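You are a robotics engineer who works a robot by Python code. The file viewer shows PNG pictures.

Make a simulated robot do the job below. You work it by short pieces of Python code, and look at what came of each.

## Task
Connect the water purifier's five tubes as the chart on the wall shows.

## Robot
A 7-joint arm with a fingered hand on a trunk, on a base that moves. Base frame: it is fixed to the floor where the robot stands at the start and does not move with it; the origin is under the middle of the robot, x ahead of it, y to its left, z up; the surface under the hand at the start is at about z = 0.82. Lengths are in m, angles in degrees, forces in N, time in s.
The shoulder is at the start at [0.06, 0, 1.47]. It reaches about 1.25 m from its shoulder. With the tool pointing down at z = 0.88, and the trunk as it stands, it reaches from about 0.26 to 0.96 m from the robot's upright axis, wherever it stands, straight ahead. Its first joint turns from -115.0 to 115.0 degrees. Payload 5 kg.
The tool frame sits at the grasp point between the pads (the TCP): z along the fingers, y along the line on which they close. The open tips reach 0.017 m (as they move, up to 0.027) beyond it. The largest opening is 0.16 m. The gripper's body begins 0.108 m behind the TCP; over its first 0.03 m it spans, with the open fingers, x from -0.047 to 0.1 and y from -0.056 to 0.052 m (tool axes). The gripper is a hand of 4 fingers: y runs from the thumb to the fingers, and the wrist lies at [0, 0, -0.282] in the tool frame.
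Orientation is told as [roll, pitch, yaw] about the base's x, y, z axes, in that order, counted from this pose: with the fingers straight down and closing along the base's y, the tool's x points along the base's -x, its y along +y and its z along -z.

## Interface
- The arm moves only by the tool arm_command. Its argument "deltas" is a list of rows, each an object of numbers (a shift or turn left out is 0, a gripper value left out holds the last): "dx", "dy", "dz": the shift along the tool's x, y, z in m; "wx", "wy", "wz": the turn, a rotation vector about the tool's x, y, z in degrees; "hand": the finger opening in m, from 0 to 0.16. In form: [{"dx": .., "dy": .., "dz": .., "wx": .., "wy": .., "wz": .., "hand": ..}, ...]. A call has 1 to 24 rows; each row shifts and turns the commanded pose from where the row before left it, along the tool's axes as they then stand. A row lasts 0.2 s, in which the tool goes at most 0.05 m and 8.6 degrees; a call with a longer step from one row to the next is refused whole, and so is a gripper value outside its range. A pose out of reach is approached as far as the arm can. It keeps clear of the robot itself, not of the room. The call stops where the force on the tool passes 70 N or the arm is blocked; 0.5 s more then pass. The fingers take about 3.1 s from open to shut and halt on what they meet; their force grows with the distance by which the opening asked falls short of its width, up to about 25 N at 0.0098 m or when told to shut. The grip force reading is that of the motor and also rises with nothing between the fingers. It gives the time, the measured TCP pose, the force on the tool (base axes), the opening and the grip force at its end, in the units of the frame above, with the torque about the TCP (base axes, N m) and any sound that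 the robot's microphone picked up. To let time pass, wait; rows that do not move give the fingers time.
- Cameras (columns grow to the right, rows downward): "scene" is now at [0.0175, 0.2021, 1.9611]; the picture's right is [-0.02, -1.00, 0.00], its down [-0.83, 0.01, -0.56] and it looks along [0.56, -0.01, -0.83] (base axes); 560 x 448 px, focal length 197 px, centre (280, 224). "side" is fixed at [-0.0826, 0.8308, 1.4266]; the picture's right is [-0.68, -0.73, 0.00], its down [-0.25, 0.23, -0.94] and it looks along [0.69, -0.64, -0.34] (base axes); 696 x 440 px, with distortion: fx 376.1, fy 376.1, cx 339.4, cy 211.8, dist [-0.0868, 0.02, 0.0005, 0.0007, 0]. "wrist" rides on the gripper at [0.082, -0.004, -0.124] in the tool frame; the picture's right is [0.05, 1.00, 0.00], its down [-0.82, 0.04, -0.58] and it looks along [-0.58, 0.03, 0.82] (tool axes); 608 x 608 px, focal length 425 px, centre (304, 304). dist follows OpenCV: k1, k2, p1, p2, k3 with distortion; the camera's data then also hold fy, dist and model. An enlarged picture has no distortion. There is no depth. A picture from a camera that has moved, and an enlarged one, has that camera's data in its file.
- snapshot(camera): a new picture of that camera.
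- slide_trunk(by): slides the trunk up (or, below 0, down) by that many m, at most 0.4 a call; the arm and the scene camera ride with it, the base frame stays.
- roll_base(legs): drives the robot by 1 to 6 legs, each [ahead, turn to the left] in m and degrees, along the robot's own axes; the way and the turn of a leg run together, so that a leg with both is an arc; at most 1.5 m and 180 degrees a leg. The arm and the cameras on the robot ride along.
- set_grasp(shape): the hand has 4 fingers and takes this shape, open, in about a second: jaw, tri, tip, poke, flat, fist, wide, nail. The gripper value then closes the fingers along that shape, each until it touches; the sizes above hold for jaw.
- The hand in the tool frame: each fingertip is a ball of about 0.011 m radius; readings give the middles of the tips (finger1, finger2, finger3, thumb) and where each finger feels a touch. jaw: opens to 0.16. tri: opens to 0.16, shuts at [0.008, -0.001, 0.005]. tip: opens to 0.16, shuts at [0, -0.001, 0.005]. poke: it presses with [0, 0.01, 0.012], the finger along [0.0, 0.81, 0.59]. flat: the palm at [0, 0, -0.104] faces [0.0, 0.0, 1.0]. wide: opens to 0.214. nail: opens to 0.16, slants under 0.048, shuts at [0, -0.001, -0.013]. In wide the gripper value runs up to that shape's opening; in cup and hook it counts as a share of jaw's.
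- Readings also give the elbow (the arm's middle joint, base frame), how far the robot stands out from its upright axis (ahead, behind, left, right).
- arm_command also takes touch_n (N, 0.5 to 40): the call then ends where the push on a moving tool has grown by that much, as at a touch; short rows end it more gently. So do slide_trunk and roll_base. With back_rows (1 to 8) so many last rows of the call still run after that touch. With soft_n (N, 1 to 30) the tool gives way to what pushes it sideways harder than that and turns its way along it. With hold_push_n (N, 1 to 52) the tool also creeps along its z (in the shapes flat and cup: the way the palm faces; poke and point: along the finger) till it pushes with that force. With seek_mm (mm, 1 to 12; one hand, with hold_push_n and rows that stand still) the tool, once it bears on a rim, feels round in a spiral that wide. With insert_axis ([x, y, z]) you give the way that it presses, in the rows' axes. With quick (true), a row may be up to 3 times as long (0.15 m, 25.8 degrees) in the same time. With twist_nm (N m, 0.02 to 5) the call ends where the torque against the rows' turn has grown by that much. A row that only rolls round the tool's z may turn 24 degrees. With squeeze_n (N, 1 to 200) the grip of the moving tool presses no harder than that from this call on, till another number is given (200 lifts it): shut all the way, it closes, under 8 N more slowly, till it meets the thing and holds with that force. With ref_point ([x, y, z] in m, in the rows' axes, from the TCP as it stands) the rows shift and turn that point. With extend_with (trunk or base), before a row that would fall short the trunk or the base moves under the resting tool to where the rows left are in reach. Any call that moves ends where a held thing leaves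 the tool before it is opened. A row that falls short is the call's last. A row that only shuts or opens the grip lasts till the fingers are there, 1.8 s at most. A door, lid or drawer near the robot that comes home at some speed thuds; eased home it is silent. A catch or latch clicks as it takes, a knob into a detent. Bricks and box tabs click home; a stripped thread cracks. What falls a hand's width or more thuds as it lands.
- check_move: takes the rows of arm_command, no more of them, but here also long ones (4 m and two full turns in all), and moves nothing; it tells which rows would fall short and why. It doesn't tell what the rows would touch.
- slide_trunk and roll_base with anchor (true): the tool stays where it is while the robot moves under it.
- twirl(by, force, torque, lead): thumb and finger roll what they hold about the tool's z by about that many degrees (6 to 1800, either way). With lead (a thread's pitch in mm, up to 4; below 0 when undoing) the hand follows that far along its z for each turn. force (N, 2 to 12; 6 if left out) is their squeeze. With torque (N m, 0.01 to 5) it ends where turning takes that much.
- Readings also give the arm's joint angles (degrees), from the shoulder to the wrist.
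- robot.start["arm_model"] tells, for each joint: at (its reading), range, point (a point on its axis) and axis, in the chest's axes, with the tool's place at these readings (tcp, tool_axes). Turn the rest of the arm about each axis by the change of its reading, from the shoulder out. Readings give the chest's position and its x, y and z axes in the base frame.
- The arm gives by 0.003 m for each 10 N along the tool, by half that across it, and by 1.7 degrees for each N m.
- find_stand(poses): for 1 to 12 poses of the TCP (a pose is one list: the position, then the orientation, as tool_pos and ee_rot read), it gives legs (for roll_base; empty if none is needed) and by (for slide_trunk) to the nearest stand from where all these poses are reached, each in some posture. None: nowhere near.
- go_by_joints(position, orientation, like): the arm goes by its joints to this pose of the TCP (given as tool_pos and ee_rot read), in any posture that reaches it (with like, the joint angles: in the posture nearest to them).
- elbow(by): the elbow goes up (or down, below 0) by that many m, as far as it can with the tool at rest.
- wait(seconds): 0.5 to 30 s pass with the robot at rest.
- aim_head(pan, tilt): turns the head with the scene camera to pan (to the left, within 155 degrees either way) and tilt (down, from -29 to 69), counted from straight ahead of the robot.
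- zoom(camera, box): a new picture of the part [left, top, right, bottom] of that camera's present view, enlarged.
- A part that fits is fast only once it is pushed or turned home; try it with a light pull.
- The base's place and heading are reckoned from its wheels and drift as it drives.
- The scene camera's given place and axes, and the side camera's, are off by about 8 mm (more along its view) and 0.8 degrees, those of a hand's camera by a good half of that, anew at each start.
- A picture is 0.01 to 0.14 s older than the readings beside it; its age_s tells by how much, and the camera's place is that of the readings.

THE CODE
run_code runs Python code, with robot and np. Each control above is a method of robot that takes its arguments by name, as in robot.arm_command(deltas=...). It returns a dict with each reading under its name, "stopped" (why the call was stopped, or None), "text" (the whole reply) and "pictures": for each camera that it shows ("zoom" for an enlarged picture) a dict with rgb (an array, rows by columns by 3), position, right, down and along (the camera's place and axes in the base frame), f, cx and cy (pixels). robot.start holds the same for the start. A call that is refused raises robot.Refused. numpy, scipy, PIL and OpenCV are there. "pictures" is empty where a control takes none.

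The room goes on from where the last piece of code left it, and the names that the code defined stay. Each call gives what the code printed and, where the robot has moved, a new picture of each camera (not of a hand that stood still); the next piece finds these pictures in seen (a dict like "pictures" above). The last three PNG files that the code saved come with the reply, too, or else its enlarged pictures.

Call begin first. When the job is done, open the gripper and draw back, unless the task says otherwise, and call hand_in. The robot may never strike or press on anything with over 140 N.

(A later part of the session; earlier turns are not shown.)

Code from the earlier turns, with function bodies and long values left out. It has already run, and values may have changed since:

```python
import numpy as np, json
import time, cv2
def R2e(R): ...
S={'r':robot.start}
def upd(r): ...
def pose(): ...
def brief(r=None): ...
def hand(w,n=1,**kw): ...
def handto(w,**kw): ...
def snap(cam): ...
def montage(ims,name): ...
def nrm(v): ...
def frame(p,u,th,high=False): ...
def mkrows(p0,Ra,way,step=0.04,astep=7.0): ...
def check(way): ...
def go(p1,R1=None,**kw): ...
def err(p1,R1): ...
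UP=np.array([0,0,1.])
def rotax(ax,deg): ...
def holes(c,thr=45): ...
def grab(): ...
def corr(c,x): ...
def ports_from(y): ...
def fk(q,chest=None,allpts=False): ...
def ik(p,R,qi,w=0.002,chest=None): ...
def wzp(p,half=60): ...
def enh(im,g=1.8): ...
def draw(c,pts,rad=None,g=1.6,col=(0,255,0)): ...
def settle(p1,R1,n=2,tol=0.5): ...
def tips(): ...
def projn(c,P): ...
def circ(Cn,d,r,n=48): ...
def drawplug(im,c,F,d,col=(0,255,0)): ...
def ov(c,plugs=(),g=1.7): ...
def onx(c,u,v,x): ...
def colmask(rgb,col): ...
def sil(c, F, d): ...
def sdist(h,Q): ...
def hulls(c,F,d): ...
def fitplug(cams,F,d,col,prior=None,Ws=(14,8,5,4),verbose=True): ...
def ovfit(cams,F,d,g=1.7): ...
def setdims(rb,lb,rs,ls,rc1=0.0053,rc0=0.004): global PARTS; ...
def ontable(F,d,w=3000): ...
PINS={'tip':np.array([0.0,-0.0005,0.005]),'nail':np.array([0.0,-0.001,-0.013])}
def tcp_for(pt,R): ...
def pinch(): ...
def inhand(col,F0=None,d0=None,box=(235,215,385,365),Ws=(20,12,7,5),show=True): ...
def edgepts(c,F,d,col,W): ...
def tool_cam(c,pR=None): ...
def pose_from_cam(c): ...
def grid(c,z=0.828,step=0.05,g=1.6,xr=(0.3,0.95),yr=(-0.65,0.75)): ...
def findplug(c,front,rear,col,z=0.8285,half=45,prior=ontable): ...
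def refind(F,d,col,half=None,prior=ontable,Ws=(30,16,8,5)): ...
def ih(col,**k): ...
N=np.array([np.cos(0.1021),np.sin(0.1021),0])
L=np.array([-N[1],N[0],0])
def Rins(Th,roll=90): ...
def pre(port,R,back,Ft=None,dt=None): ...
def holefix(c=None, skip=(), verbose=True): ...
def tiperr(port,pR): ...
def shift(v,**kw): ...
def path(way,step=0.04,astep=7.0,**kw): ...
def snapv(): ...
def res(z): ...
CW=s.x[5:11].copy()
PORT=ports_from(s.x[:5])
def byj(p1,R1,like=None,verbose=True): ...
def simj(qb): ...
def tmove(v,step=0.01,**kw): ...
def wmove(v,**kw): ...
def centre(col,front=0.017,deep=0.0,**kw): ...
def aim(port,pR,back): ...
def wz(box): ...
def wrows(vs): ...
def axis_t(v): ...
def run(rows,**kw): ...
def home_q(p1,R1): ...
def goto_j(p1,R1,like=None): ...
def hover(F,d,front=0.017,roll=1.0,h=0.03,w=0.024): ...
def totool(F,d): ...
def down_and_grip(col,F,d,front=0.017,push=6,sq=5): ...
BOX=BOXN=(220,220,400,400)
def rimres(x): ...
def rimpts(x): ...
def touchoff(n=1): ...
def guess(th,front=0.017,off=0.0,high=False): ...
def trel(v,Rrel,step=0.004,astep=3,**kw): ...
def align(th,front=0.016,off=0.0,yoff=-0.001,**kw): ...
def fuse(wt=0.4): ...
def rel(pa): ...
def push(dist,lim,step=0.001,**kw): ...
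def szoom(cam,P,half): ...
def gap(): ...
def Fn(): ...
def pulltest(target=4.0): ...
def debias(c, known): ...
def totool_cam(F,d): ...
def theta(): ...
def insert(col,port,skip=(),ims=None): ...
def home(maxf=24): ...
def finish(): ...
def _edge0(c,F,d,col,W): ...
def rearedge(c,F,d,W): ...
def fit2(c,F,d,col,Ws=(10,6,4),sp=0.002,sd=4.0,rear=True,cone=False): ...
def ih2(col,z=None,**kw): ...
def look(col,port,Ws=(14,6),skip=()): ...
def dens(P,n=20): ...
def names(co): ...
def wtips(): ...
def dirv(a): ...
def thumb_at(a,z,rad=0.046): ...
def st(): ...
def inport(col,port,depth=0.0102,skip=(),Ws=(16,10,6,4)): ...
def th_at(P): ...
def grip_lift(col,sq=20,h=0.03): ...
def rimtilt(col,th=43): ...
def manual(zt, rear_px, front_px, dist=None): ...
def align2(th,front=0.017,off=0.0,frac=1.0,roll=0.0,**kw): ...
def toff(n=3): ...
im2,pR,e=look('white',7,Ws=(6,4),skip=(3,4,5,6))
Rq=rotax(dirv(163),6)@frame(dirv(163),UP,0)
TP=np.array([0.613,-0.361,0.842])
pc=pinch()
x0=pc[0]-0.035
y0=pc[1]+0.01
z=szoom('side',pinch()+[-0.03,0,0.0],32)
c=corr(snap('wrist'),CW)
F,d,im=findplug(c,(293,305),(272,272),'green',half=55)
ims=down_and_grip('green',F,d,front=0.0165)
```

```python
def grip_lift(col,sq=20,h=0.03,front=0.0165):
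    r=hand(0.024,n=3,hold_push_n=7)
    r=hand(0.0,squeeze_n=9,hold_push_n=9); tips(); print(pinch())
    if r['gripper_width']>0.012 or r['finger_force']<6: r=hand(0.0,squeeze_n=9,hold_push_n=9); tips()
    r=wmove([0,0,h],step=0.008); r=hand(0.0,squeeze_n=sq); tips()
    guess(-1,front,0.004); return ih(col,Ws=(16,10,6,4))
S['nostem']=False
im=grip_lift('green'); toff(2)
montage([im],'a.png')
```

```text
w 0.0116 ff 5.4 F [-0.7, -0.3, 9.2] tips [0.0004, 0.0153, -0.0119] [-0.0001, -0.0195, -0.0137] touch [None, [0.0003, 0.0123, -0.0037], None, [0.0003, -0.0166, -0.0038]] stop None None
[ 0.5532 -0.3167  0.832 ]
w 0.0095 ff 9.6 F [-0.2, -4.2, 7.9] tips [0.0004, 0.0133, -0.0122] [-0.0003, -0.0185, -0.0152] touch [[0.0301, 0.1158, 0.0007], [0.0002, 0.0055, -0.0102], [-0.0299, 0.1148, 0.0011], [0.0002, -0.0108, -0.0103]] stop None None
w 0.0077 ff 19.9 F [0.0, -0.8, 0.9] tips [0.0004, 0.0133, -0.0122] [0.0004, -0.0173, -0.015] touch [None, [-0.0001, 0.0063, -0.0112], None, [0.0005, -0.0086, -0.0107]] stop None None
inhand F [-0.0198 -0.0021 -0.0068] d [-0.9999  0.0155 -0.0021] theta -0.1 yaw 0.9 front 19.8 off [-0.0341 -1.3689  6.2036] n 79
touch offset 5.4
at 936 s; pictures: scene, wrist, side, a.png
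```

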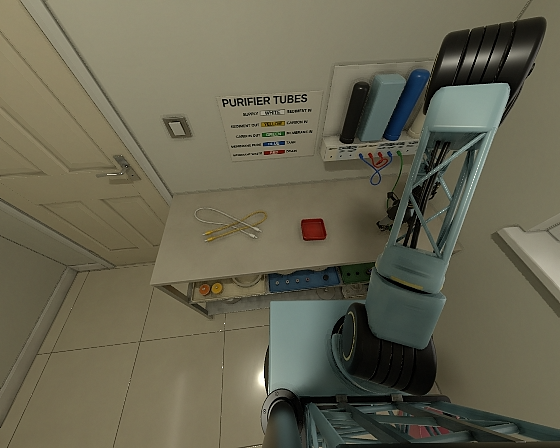

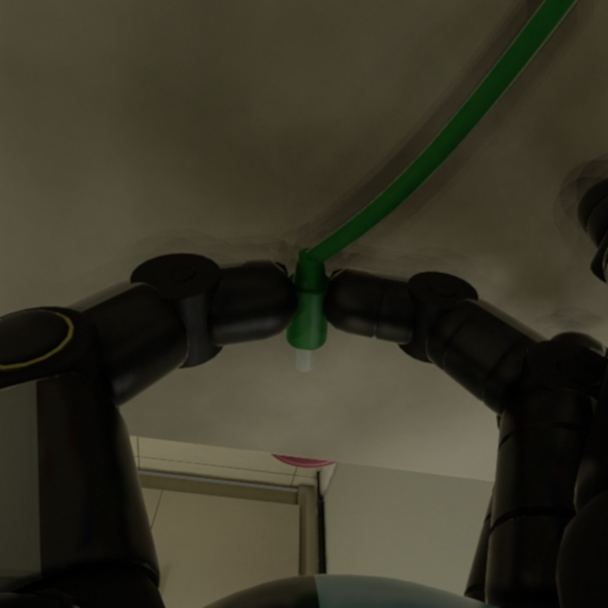

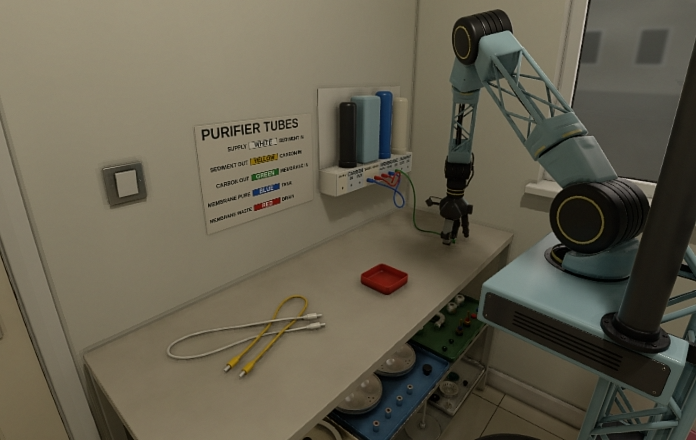

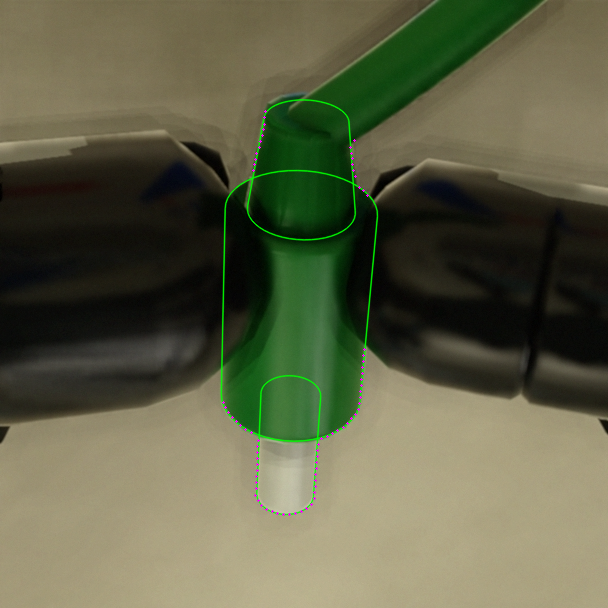

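```python
S['port']=2
Pa=np.array([0.60,-0.30,1.09]); Pb=PORT[2]-0.21*N-0.02*L; Pb[2]=1.085
Ra=frame(dirv(-150),UP,0); Rm=frame(dirv(-60),UP,3); Rb=rotax(UP,10)@frame(N,UP,5)
r=path([(tcp_for(Pa,Ra),Ra),(tcp_for((Pa+Pb)/2+[0,0,0.02],Rm),Rm),(tcp_for(Pb,Rb),Rb)],step=0.035,astep=8); tips(); brief()
im=ih('green',Ws=(12,6,4)); toff(1)
z=szoom('side',PORT[4]-0.14*N-0.05*UP,60)
montage([im,enh(z['rgb'])],'a.png')
```

```text
w 0.0074 ff 19.5 F [-0.3, -0.4, -0.8] tips [0.0004, 0.0133, -0.0122] [0.0004, -0.0173, -0.015] touch [None, [-0.0002, 0.0051, -0.0106], None, [0.0002, -0.0085, -0.0099]] stop None None
t 942.7 pos [0.6441, -0.1838, 1.0726] rot [-0.1, -5.2, 16.0] F [-0.3, -0.4, -0.8] T [-0.02, 0.02, -0.04] w 0.0074 ff 19.5 stop None
   q [25.6, 20.7, 8.2, 110.6, -0.1, 44.6, -124.0] elbow [0.2584, -0.0913, 1.6235]
inhand F [-0.0194 -0.0021 -0.0068] d [-0.9998  0.0146  0.0122] theta 0.7 yaw 0.8 front 19.5 off [ 0.0527 -1.34    5.9495] n 78
touch offset 5.9
at 943 s; pictures: scene, wrist, side, a.png
```

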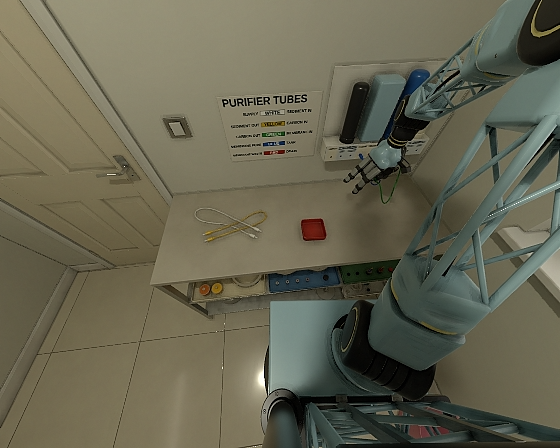

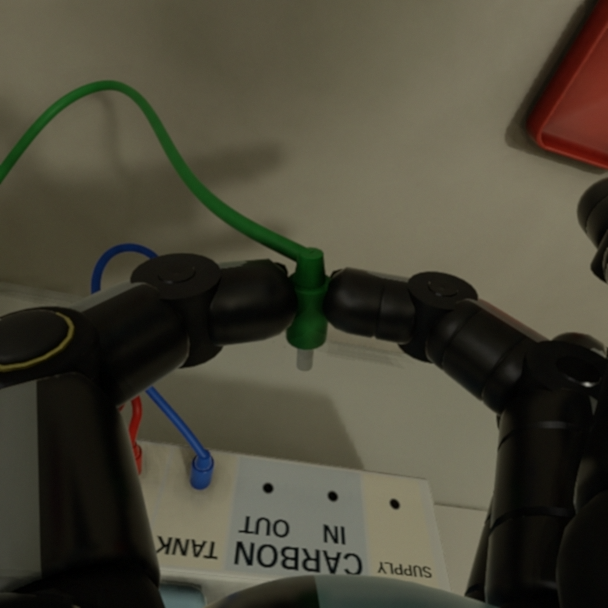

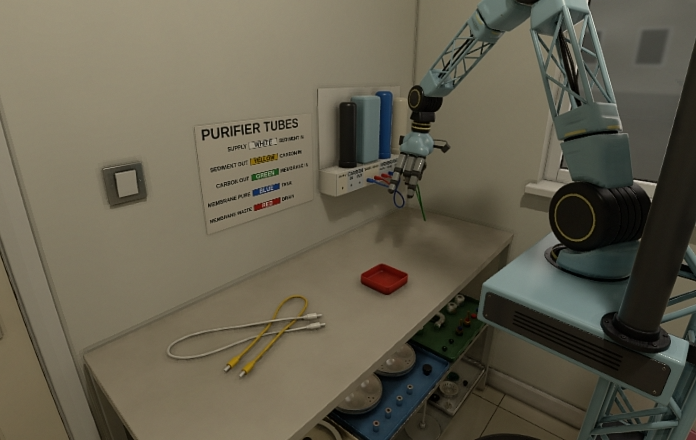

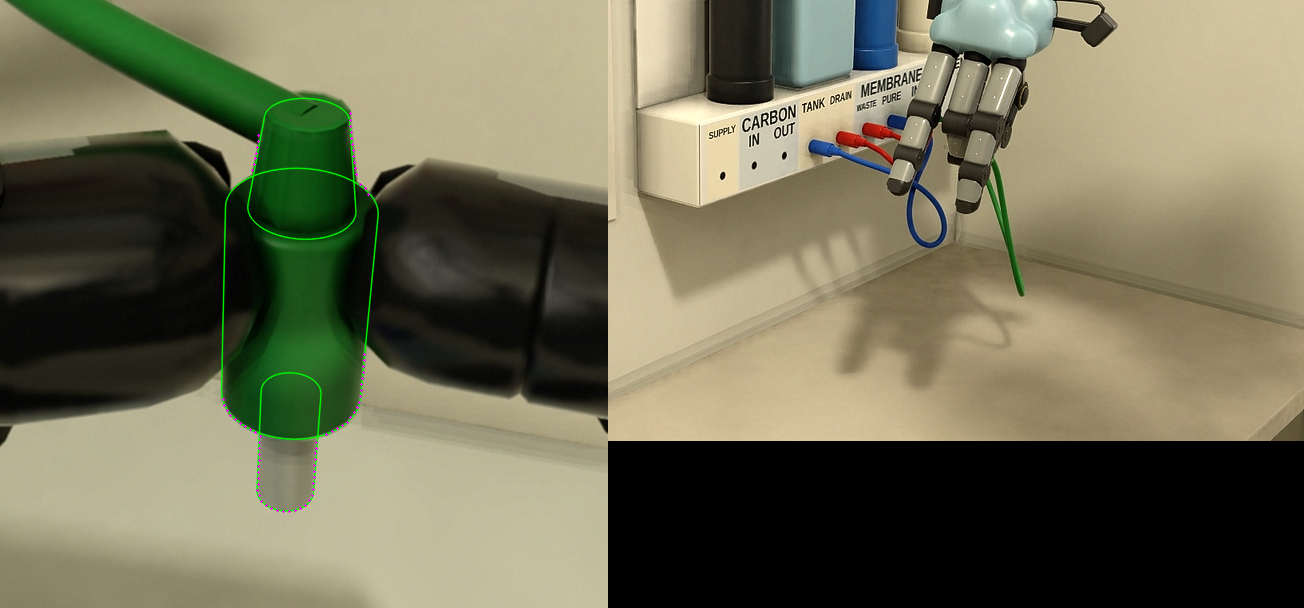

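```python
def look0(col,port,skip=(),Ws=(8,5,4)):
    c=corr(snap('wrist'),CW); im=ih(col,Ws=Ws); pR=holefix(c,skip=tuple(skip)+(port,)); e=tiperr(port,pR)
    ct=tool_cam(S['zlast']); p,R=pR
    P=projn(ct,(circ(PORT[port],N,0.0037)-p)@R); cv2.polylines(im,[np.round((P-.5)*16).astype(np.int32)],True,(0,255,255),1,cv2.LINE_AA,4)
    return im,pR,e
Ri=rotax(L,-1)@Rins(14)
r=path([(pre(2,Ri,0.12)+0.01*UP,Ri)],step=0.035,astep=8); tips(); brief()
im0=ih('green',Ws=(12,6,4))
if S['r']['gripper_width']>0.0055:
    r=path([(pre(2,Ri,0.03),Ri),(pre(2,Ri,0.012),Ri)],step=0.02); st()
    im,pR,e=look0('green',2,skip=(3,4,5,6,7),Ws=(12,6,4))
    if np.linalg.norm(e-N*(e@N))<0.006:
        r=run(wrows([(-e-0.0035*N)/2]*2+[np.zeros(3)])); st()
        im2,pR,e=look0('green',2,skip=(3,4,5,6,7))
    montage([im0,im,im2],'a.png')
```

```text
w 0.0072 ff 20.6 F [0.0, 1.0, -0.7] tips [-0.0006, 0.012, -0.0117] [0.0004, -0.0173, -0.015] touch [None, [-0.0001, 0.0054, -0.0112], None, [0.0, -0.0089, -0.011]] stop None None
t 945.7 pos [0.6981, -0.1727, 1.0508] rot [-90.3, -0.8, 20.0] F [0.0, 1.0, -0.7] T [-0.06, -0.03, 0.02] w 0.0072 ff 20.6 stop None
   q [-24.4, 47.9, -17.5, 119.1, -94.3, 76.0, -12.1] elbow [0.4281, 0.1515, 1.4773]
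inhand F [-0.019  -0.0022 -0.006 ] d [-0.9999  0.0148  0.0075] theta 0.4 yaw 0.9 front 19.1 off [ 0.0296 -1.4893  6.897 ] n 78
pinch(N,L,U) [-44.3  -3.2  -0.1] F [0.1 0.3 0.5] Tz -0.01 w 0.0071 ff 19.6 ([0.0006, 0.0045, -0.0108], [-0.0002, -0.01, -0.0109])
inhand F [-0.0195 -0.0021 -0.0054] d [-0.9999  0.0167  0.    ] theta 0.0 yaw 1.0 front 19.5 off [-0.0235 -1.4245  7.5654] n 78
holes [1] shift [-0.069  -0.5172  0.4436] res 0.03312312110284665
tip rel port (N,L,U) mm [-11.7937  -3.0221   0.4123] dir left 13.9 up -0.1
pinch(N,L,U) [-37.3   1.4   0.9] F [-0.  -0.3 -0.7] Tz -0.04 w 0.0071 ff 19.8 ([0.0002, 0.0047, -0.0108], [0.0007, -0.0095, -0.0112])
inhand F [-0.0192 -0.0022 -0.0058] d [-0.9999  0.0129 -0.0094] theta -0.5 yaw 0.7 front 19.1 off [-0.0885 -1.4471  7.4169] n 80
holes [1] shift [-0.1591 -0.6858 -0.857 ] res 0.06406617573298945
tip rel port (N,L,U) mm [-3.6835  0.4259  0.4724] dir left 14.4 up 0.2
at 948 s; pictures: scene, wrist, side, a.png
```

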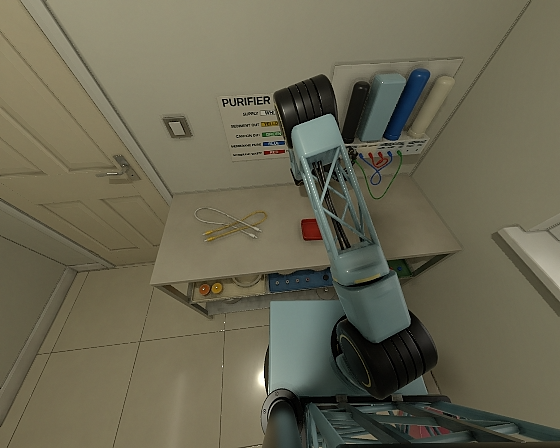

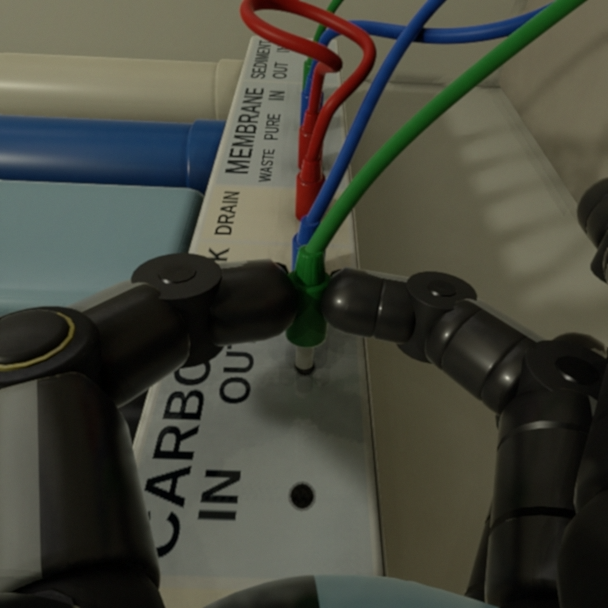

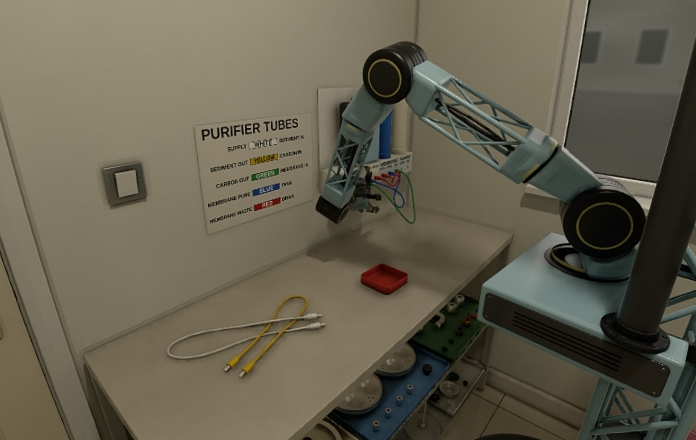

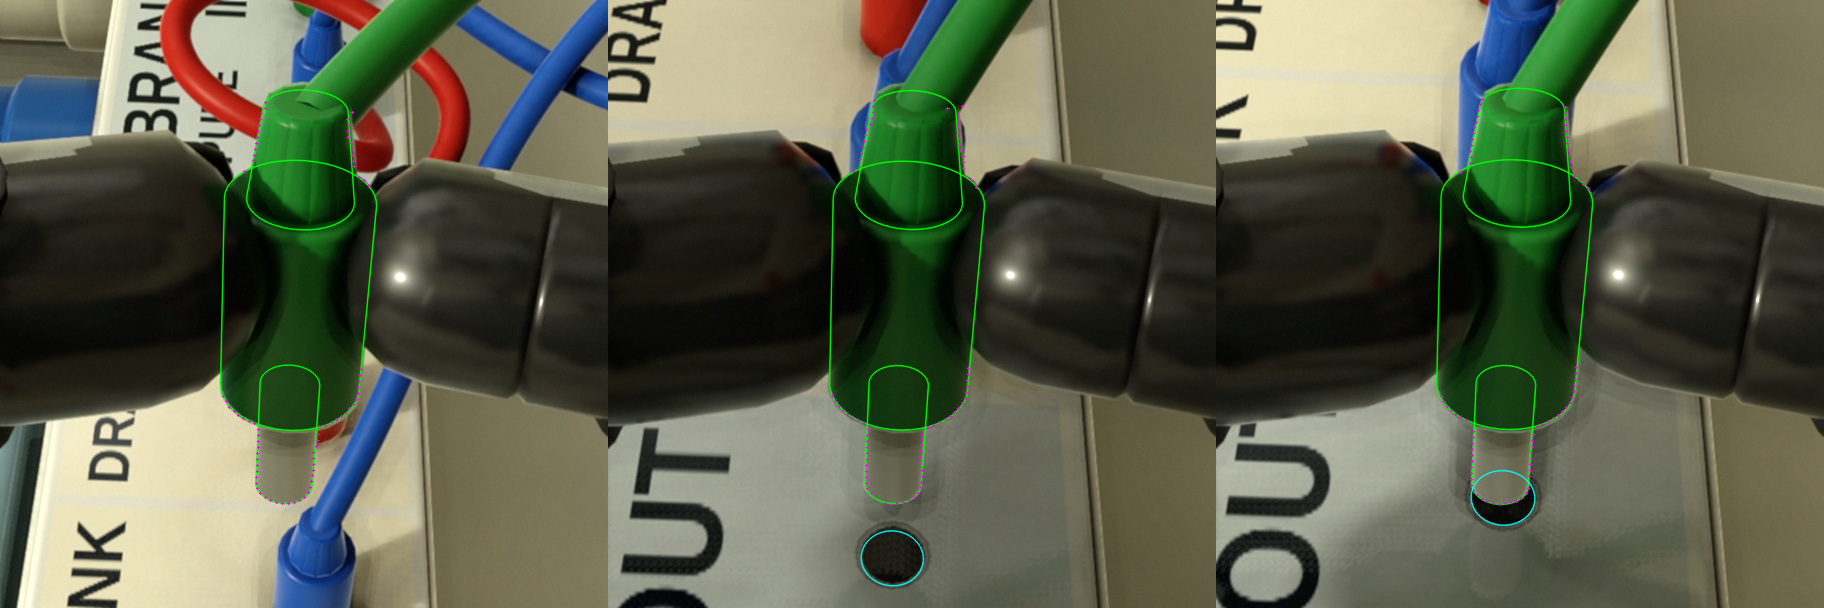

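```python
def feed_pivot(port,e,swing=0.006,lim=10):
    lat=e-N*(e@N); n=int(round((-(e@N)+0.003)/0.001))
    r=run(wrows([-lat*0.7+0.001*N]+[0.001*N]*(n-1)),touch_n=3.5); st()
    ims=[enh(wz(BOX)['rgb'])]
    if r['stopped']: return ims
    for k in range(5):
        r=run(wrows([0.0008*N+swing/10*L]*2+[np.zeros(3)])); st()
        F_=np.array(r['wrist_force'])
        if r['gripper_width']<0.004 or abs(F_@L)>7 or F_@N<-lim: break
    ims.append(enh(wz(BOX)['rgb'])); return ims
ims=feed_pivot(2,e,swing=0.007)
montage(ims+[enh(szoom('side',PORT[2]-0.02*N,16)['rgb'])],'a.png')
```

```text
pinch(N,L,U) [-32.5   0.7  -1.2] F [-1.  -0.8  0.2] Tz 0.02 w 0.0071 ff 20.1 ([0.0009, 0.0056, -0.0097], [0.0, -0.0091, -0.0107])
pinch(N,L,U) [-30.9   0.    0.2] F [-6.6 -1.1 -0.7] Tz 0.08 w 0.0071 ff 20.4 ([-0.0004, 0.0051, -0.0094], [0.0003, -0.0081, -0.0112])
pinch(N,L,U) [-31.2   0.2  -0.1] F [-9.7 -2.4 -2.5] Tz 0.1 w 0.0071 ff 20.2 ([-0.0001, 0.0058, -0.0098], [-0.0003, -0.0074, -0.0107])
pinch(N,L,U) [-29.9   2.7  -1.2] F [-11.8  -3.   -1.5] Tz 0.11 w 0.0067 ff 19.5 ([-0.001, 0.0051, -0.0101], [-0.0005, -0.0083, -0.0112])
at 952 s; pictures: scene, wrist, side, a.png
```

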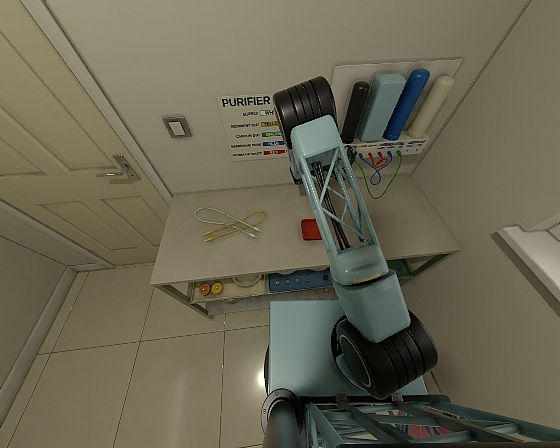

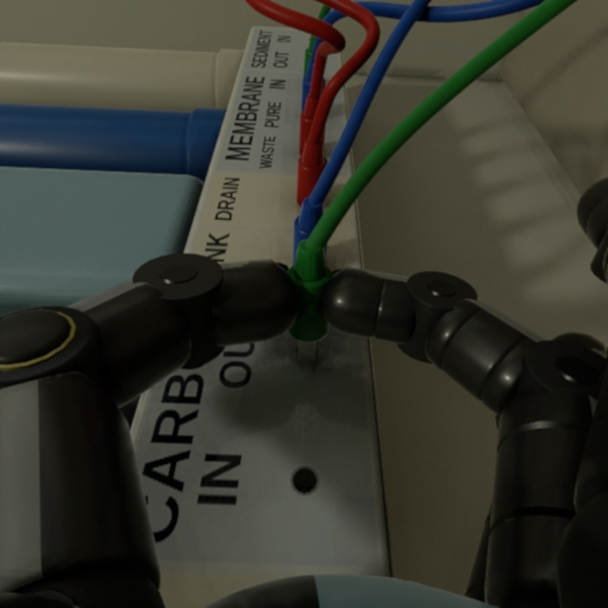

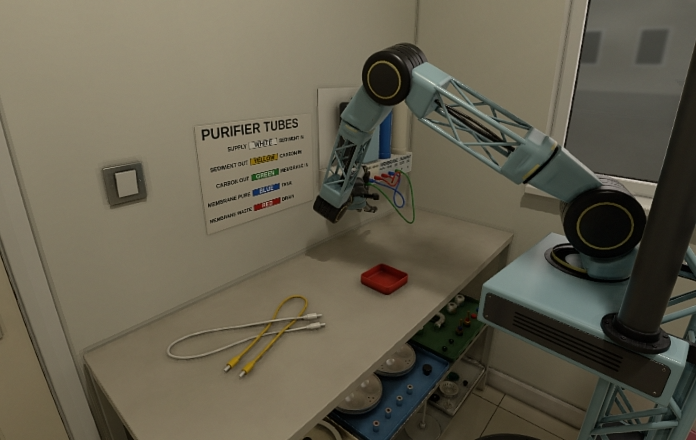

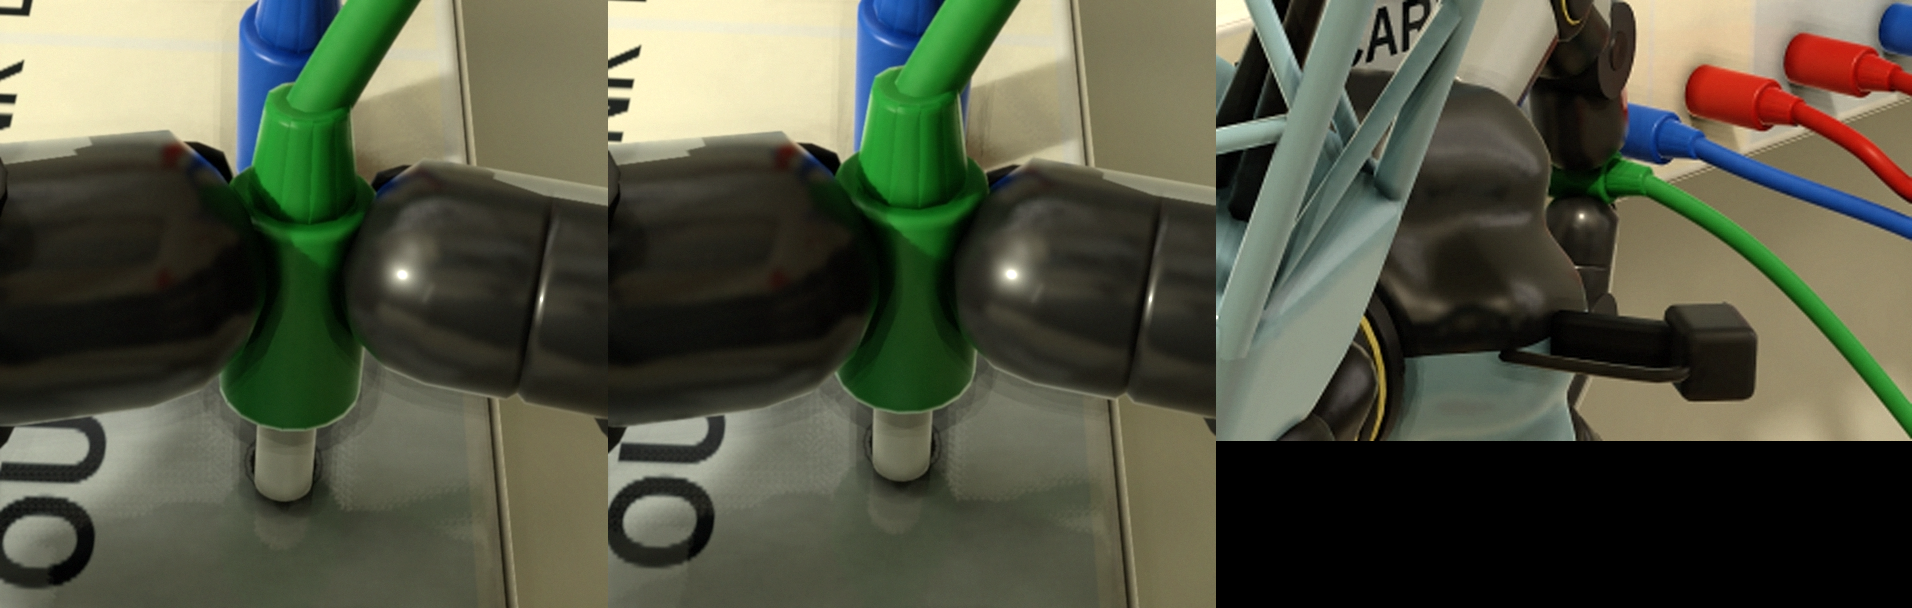

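```python
r=run(wrows([-0.002*N-0.001*L]*2+[np.zeros(3)])); st()
z=wz(BOX)
im,pR,e=look0('green',2,skip=(3,4,5,6,7),Ws=(14,8,5,4))
montage([im,enh(z['rgb'])],'a.png')
```

```text
pinch(N,L,U) [-29.9   3.9  -0.6] F [-2.7 -1.8 -0.2] Tz -0.01 w 0.0065 ff 19.9 ([-0.0015, 0.0048, -0.0086], [-0.0004, -0.008, -0.0102])
inhand F [-0.0176 -0.002  -0.0035] d [-0.9991  0.0117  0.0416] theta 2.4 yaw 0.7 front 17.9 off [ 0.3481 -1.2099  8.7105] n 76
holes [1] shift [-0.0336 -0.0128 -0.8974] res 0.06997325697790302
tip rel port (N,L,U) mm [1.9255 0.797  0.1768] dir left 11.6 up 0.2
at 953 s; pictures: scene, wrist, side, a.png
```

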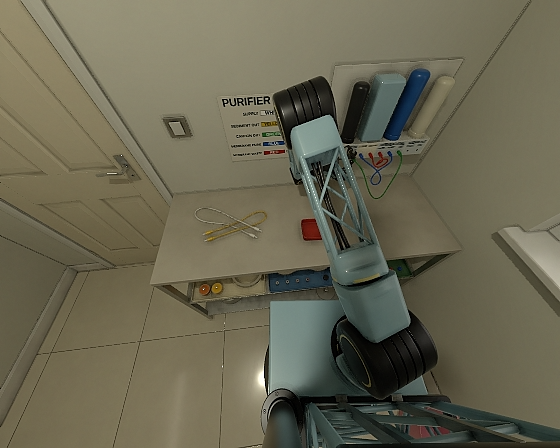

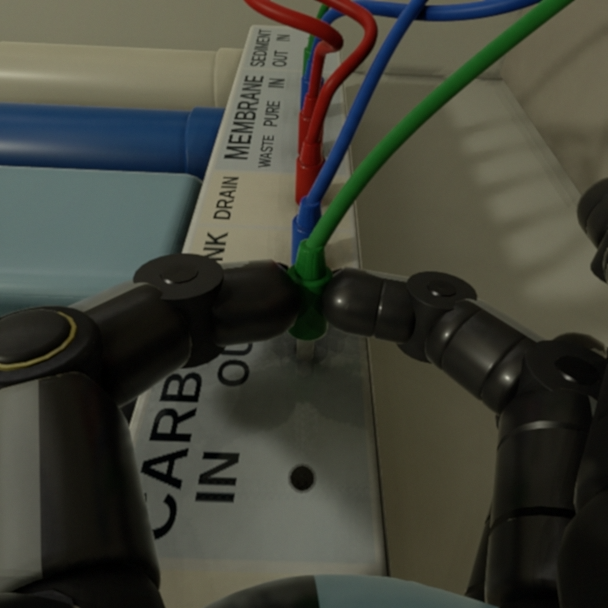

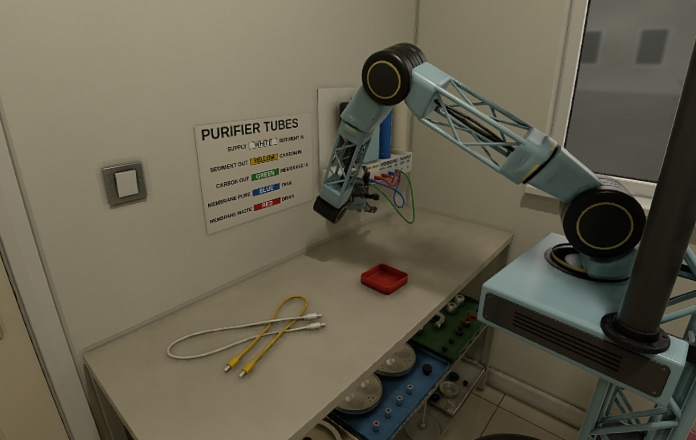

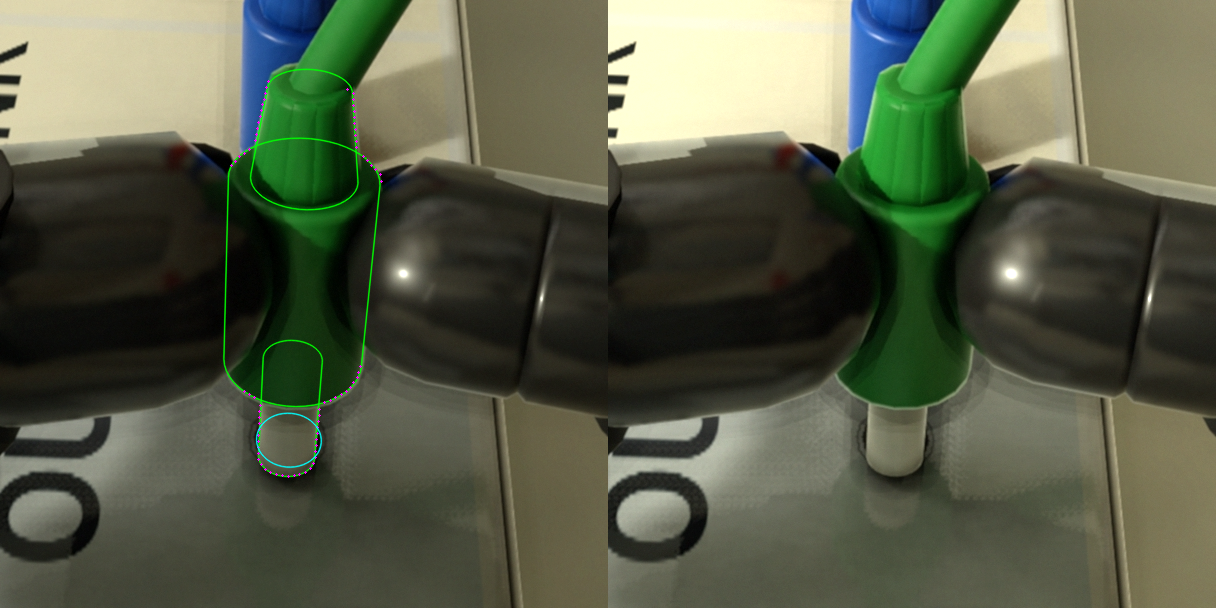

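```python
r=run(wrows([-0.002*N,-0.0022*L,np.zeros(3)])); st(); z0=wz(BOX)
r=run(wrows([0.001*N]*4),touch_n=3.5); st(); z1=wz(BOX)
montage([enh(z0['rgb']),enh(z1['rgb'])],'a.png')
```

```text
pinch(N,L,U) [-32.7   0.7  -0.7] F [ 0.1 -0.7  0.5] Tz -0.01 w 0.0065 ff 19.4 ([-0.0012, 0.0047, -0.0091], [-0.0012, -0.0078, -0.01])
pinch(N,L,U) [-27.3  -0.   -0.6] F [-0.2 -0.6 -0.8] Tz 0.02 w 0.0065 ff 19.5 ([-0.0012, 0.0049, -0.0093], [-0.0011, -0.0083, -0.0098])
at 955 s; pictures: scene, wrist, side, a.png
```

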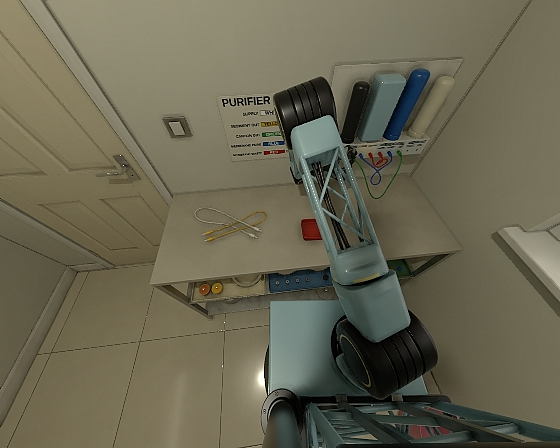

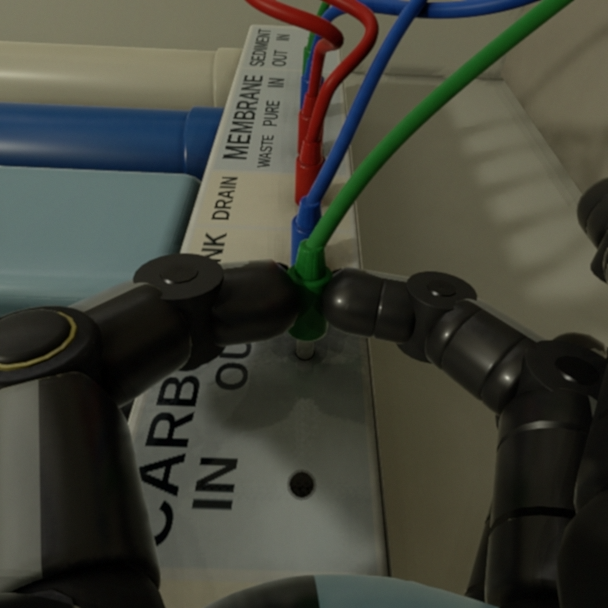

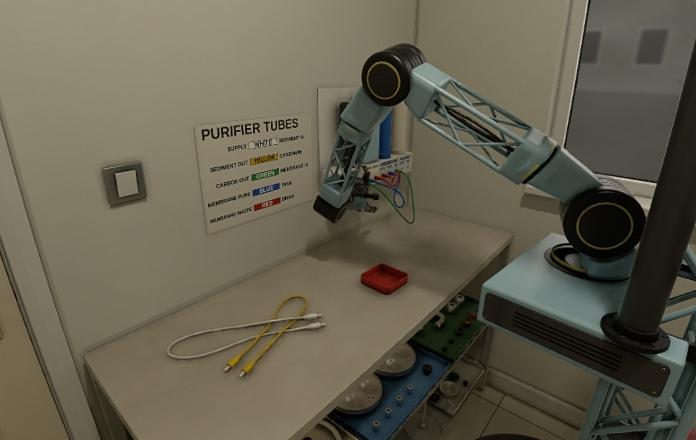

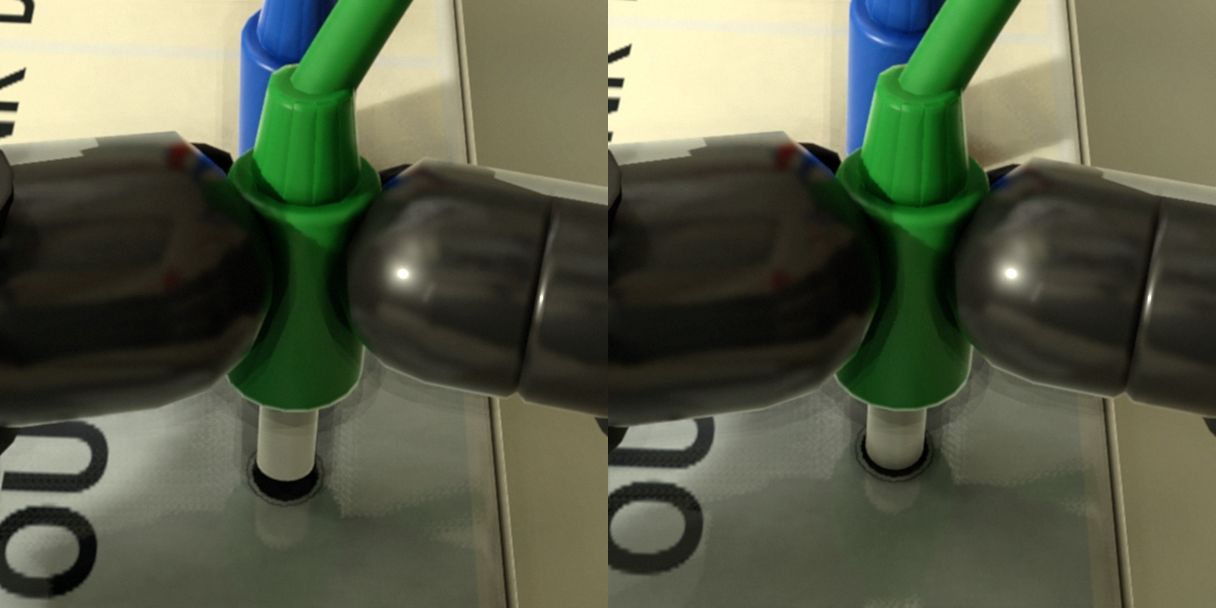

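```python
def pivot_in(nsteps,dN=0.0014,dL=0.0014,dth=0.8,lim=10,target_gap=None):
    for k in range(nsteps):
        row=wrows([dN/2*N+dL/2*L])[0]; row['wy']=-dth/2
        r=run([row,dict(row),{}],ref_point=[float(x) for x in PINS['nail']]); st()
        F_=np.array(r['wrist_force'])
        if r['gripper_width']<0.004 or abs(F_@L)>6.5 or F_@N<-lim: break
        if target_gap and gap()<target_gap: break
pivot_in(6)
montage([enh(wz(BOX)['rgb']),enh(szoom('side',PORT[2]-0.02*N,16)['rgb'])],'a.png')
```

```text
pinch(N,L,U) [-28.4   0.9  -1.5] F [-2.6 -0.7  0.2] Tz -0.03 w 0.0063 ff 19.7 ([-0.0012, 0.0048, -0.0091], [-0.0015, -0.0084, -0.0091])
pinch(N,L,U) [-28.3   1.9  -0.2] F [-5.3 -2.4  0. ] Tz -0.03 w 0.0063 ff 19.7 ([-0.0007, 0.005, -0.0084], [-0.002, -0.0081, -0.0088])
pinch(N,L,U) [-25.7   4.6  -0.5] F [-7.4 -4.   0.1] Tz 0.01 w 0.0059 ff 19.7 ([-0.0007, 0.0051, -0.0085], [-0.0024, -0.0083, -0.008])
pinch(N,L,U) [-25.6   3.1  -0.1] F [-8.7 -3.   0.3] Tz -0.02 w 0.0056 ff 19.6 ([-0.0021, 0.0047, -0.007], [-0.0036, -0.008, -0.0072])
pinch(N,L,U) [-23.2   6.1  -1.7] F [-5.3 -3.9 -0.3] Tz -0.07 w 0.0057 ff 19.6 ([-0.0025, 0.0045, -0.0066], [-0.0031, -0.0084, -0.0072])
pinch(N,L,U) [-22.9   7.   -1.1] F [-6.1 -3.9  0.2] Tz -0.03 w 0.0057 ff 20.0 ([-0.0031, 0.0049, -0.0051], [-0.0033, -0.0086, -0.0059])
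at 960 s; pictures: scene, wrist, side, a.png
```

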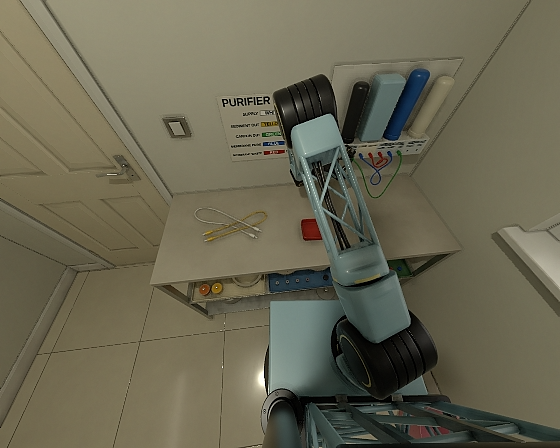

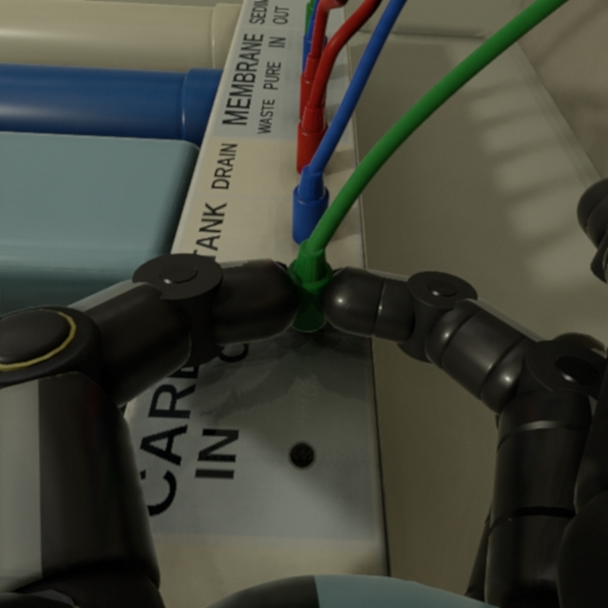

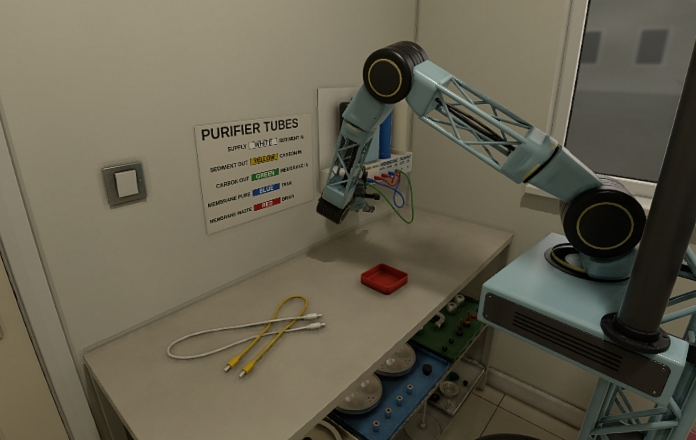

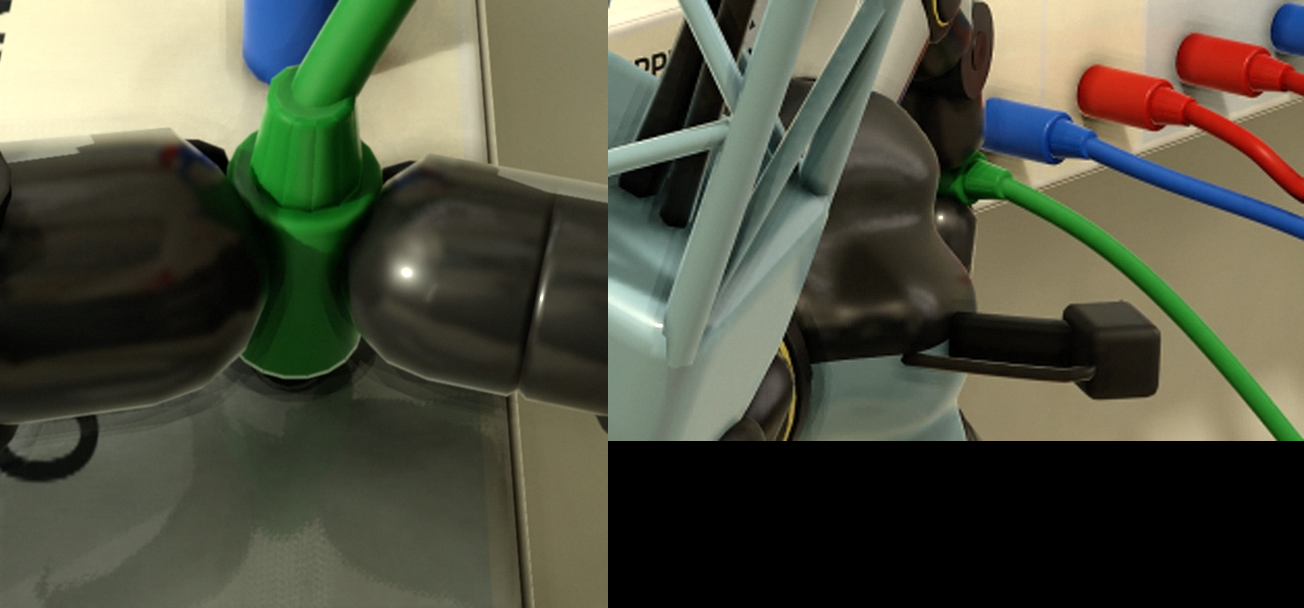

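```python
pivot_in(2,dN=0.001,dL=0.0008,dth=0.5)
r=run(wrows([-0.001*N-0.0005*L,np.zeros(3)])); st()
r=hand(0.019,n=2); st(); z0=wz(BOX)
def recentre(port,Th=27,g=0.0225,skip=()):
    Rn=Rins(Th)
    r=path([(tcp_for(PORT[port]-g*N,Rn),Rn)],step=0.003,astep=2.5); st()
    c=corr(snap('wrist'),CW); p,R=holefix(c,skip=tuple(skip)+(port,)); e=p+R@(PINS['nail']+[0,-0.001,-0.0004])-(PORT[port]-g*N); print('err',(np.array([e@N,e@L,e[2]])*1e3).round(1))
    if np.linalg.norm(e)>0.001: r=run(wrows([-e,np.zeros(3)])); st()
    return wz(BOX)
z1=recentre(2,skip=(3,4,5,6,7))
montage([enh(z0['rgb']),enh(z1['rgb'])],'a.png')
```

```text
pinch(N,L,U) [-20.9   7.4  -1.1] F [-6.2 -4.3 -1.8] Tz -0.12 w 0.0056 ff 20.5 ([-0.0029, 0.0056, -0.0047], [-0.0028, -0.0086, -0.0063])
pinch(N,L,U) [-20.8   8.4   0.1] F [-8.4 -4.4 -1.3] Tz -0.04 w 0.0056 ff 19.6 ([-0.0036, 0.0051, -0.0036], [-0.0037, -0.0092, -0.0058])
pinch(N,L,U) [-20.8   8.2   0.1] F [-6.7 -2.1 -1.4] Tz -0.01 w 0.0056 ff 20.0 ([-0.0038, 0.0056, -0.0041], [-0.0033, -0.0086, -0.0055])
pinch(N,L,U) [-20.9   8.   -0.2] F [-0.2  0.7  0. ] Tz -0.03 w 0.0192 ff 0.0 None
pinch(N,L,U) [-21.    2.5   0.1] F [ 0.4 -0.4  0.5] Tz 0.02 w 0.0192 ff 0.0 None
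holes [1] shift [ 0.006  0.22  -0.013] res 0.014989038161388635
err [0.5 2.6 0.2]
pinch(N,L,U) [-23.5  -0.1  -0.8] F [ 0.6  0.1 -0.6] Tz -0.02 w 0.0192 ff 0.1 None
at 966 s; pictures: scene, wrist, side, a.png
```

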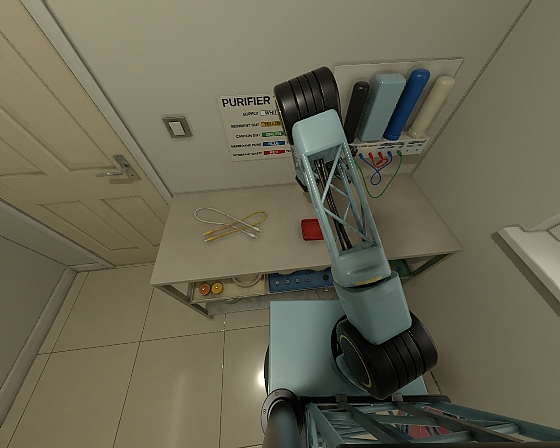

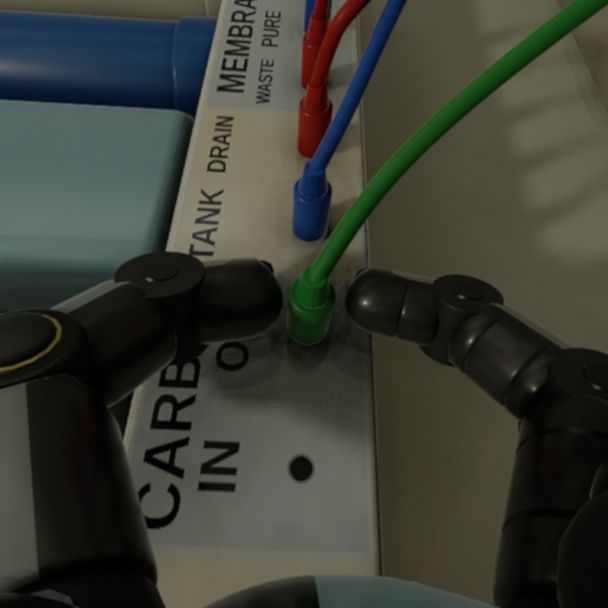

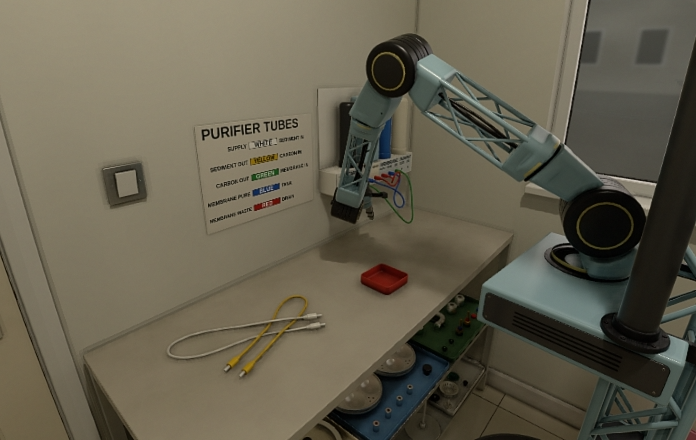

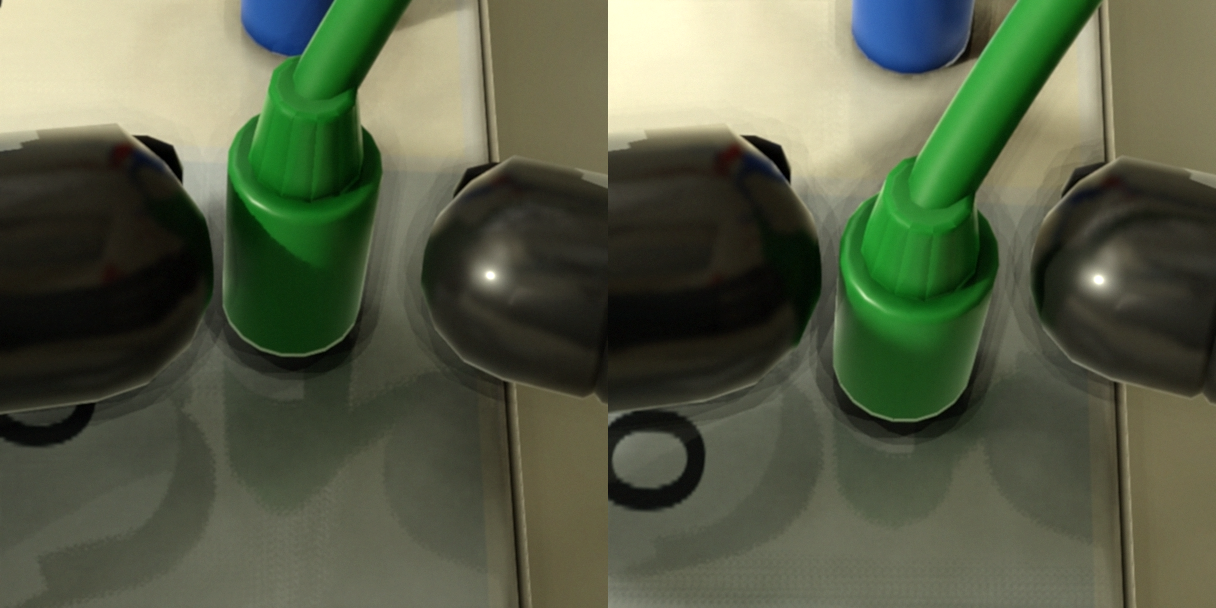

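```python
r=hand(0.0,squeeze_n=5); st(); r=hand(0.0,squeeze_n=25); st(); toff(1)
z0=wz(BOX)
got=finish()
z=wz(BOX); montage([enh(z0['rgb']),enh(z['rgb'])],'a.png')
```

```text
pinch(N,L,U) [-23.2  -0.   -0.8] F [-0.9 -0.3 -0.1] Tz 0.02 w 0.0113 ff 5.1 ([0.0004, 0.0057, -0.0127], [0.0005, -0.0081, -0.0147])
pinch(N,L,U) [-23.   -0.3  -0.8] F [ 1.2 -0.7 -0.3] Tz -0.02 w 0.0094 ff 24.9 ([-0.0005, 0.0062, -0.013], [0.0, -0.0081, -0.0141])
touch offset 0.2
moved [ 1.4 -0.7  0.1] F(N,L,U) [-5.3 -0.4 -0.4] w 0.0088 ff 25.4
   pinch-face 21.5
moved [-0.6  0.8 -0.9] F(N,L,U) [-11.1  -1.2   0.1] w 0.0091 ff 24.9
   pinch-face 22.2
moved [1.6 0.1 2.1] F(N,L,U) [-13.3  -0.   -0.3] w 0.0091 ff 24.8
   pinch-face 20.6
!! heard: snap
moved [ 4.2 -0.5  0.4] F(N,L,U) [-8.9 -0.4 -0.5] w 0.0091 ff 24.6
   pinch-face 16.4
snap True
moved [ 0.2 -0.7 -1.1] F(N,L,U) [-15.   -0.4  -0.1] w 0.0092 ff 24.5
   pinch-face 16.2
pull 4.6 N, pinch-face 17.7
w 0.0309 ff 0.0 F [0.3, 0.3, 0.0] tips [0.0003, 0.026, -0.0118] [-0.0006, -0.0278, -0.0139] touch None stop None None
at 975 s; pictures: scene, wrist, side, a.png
```

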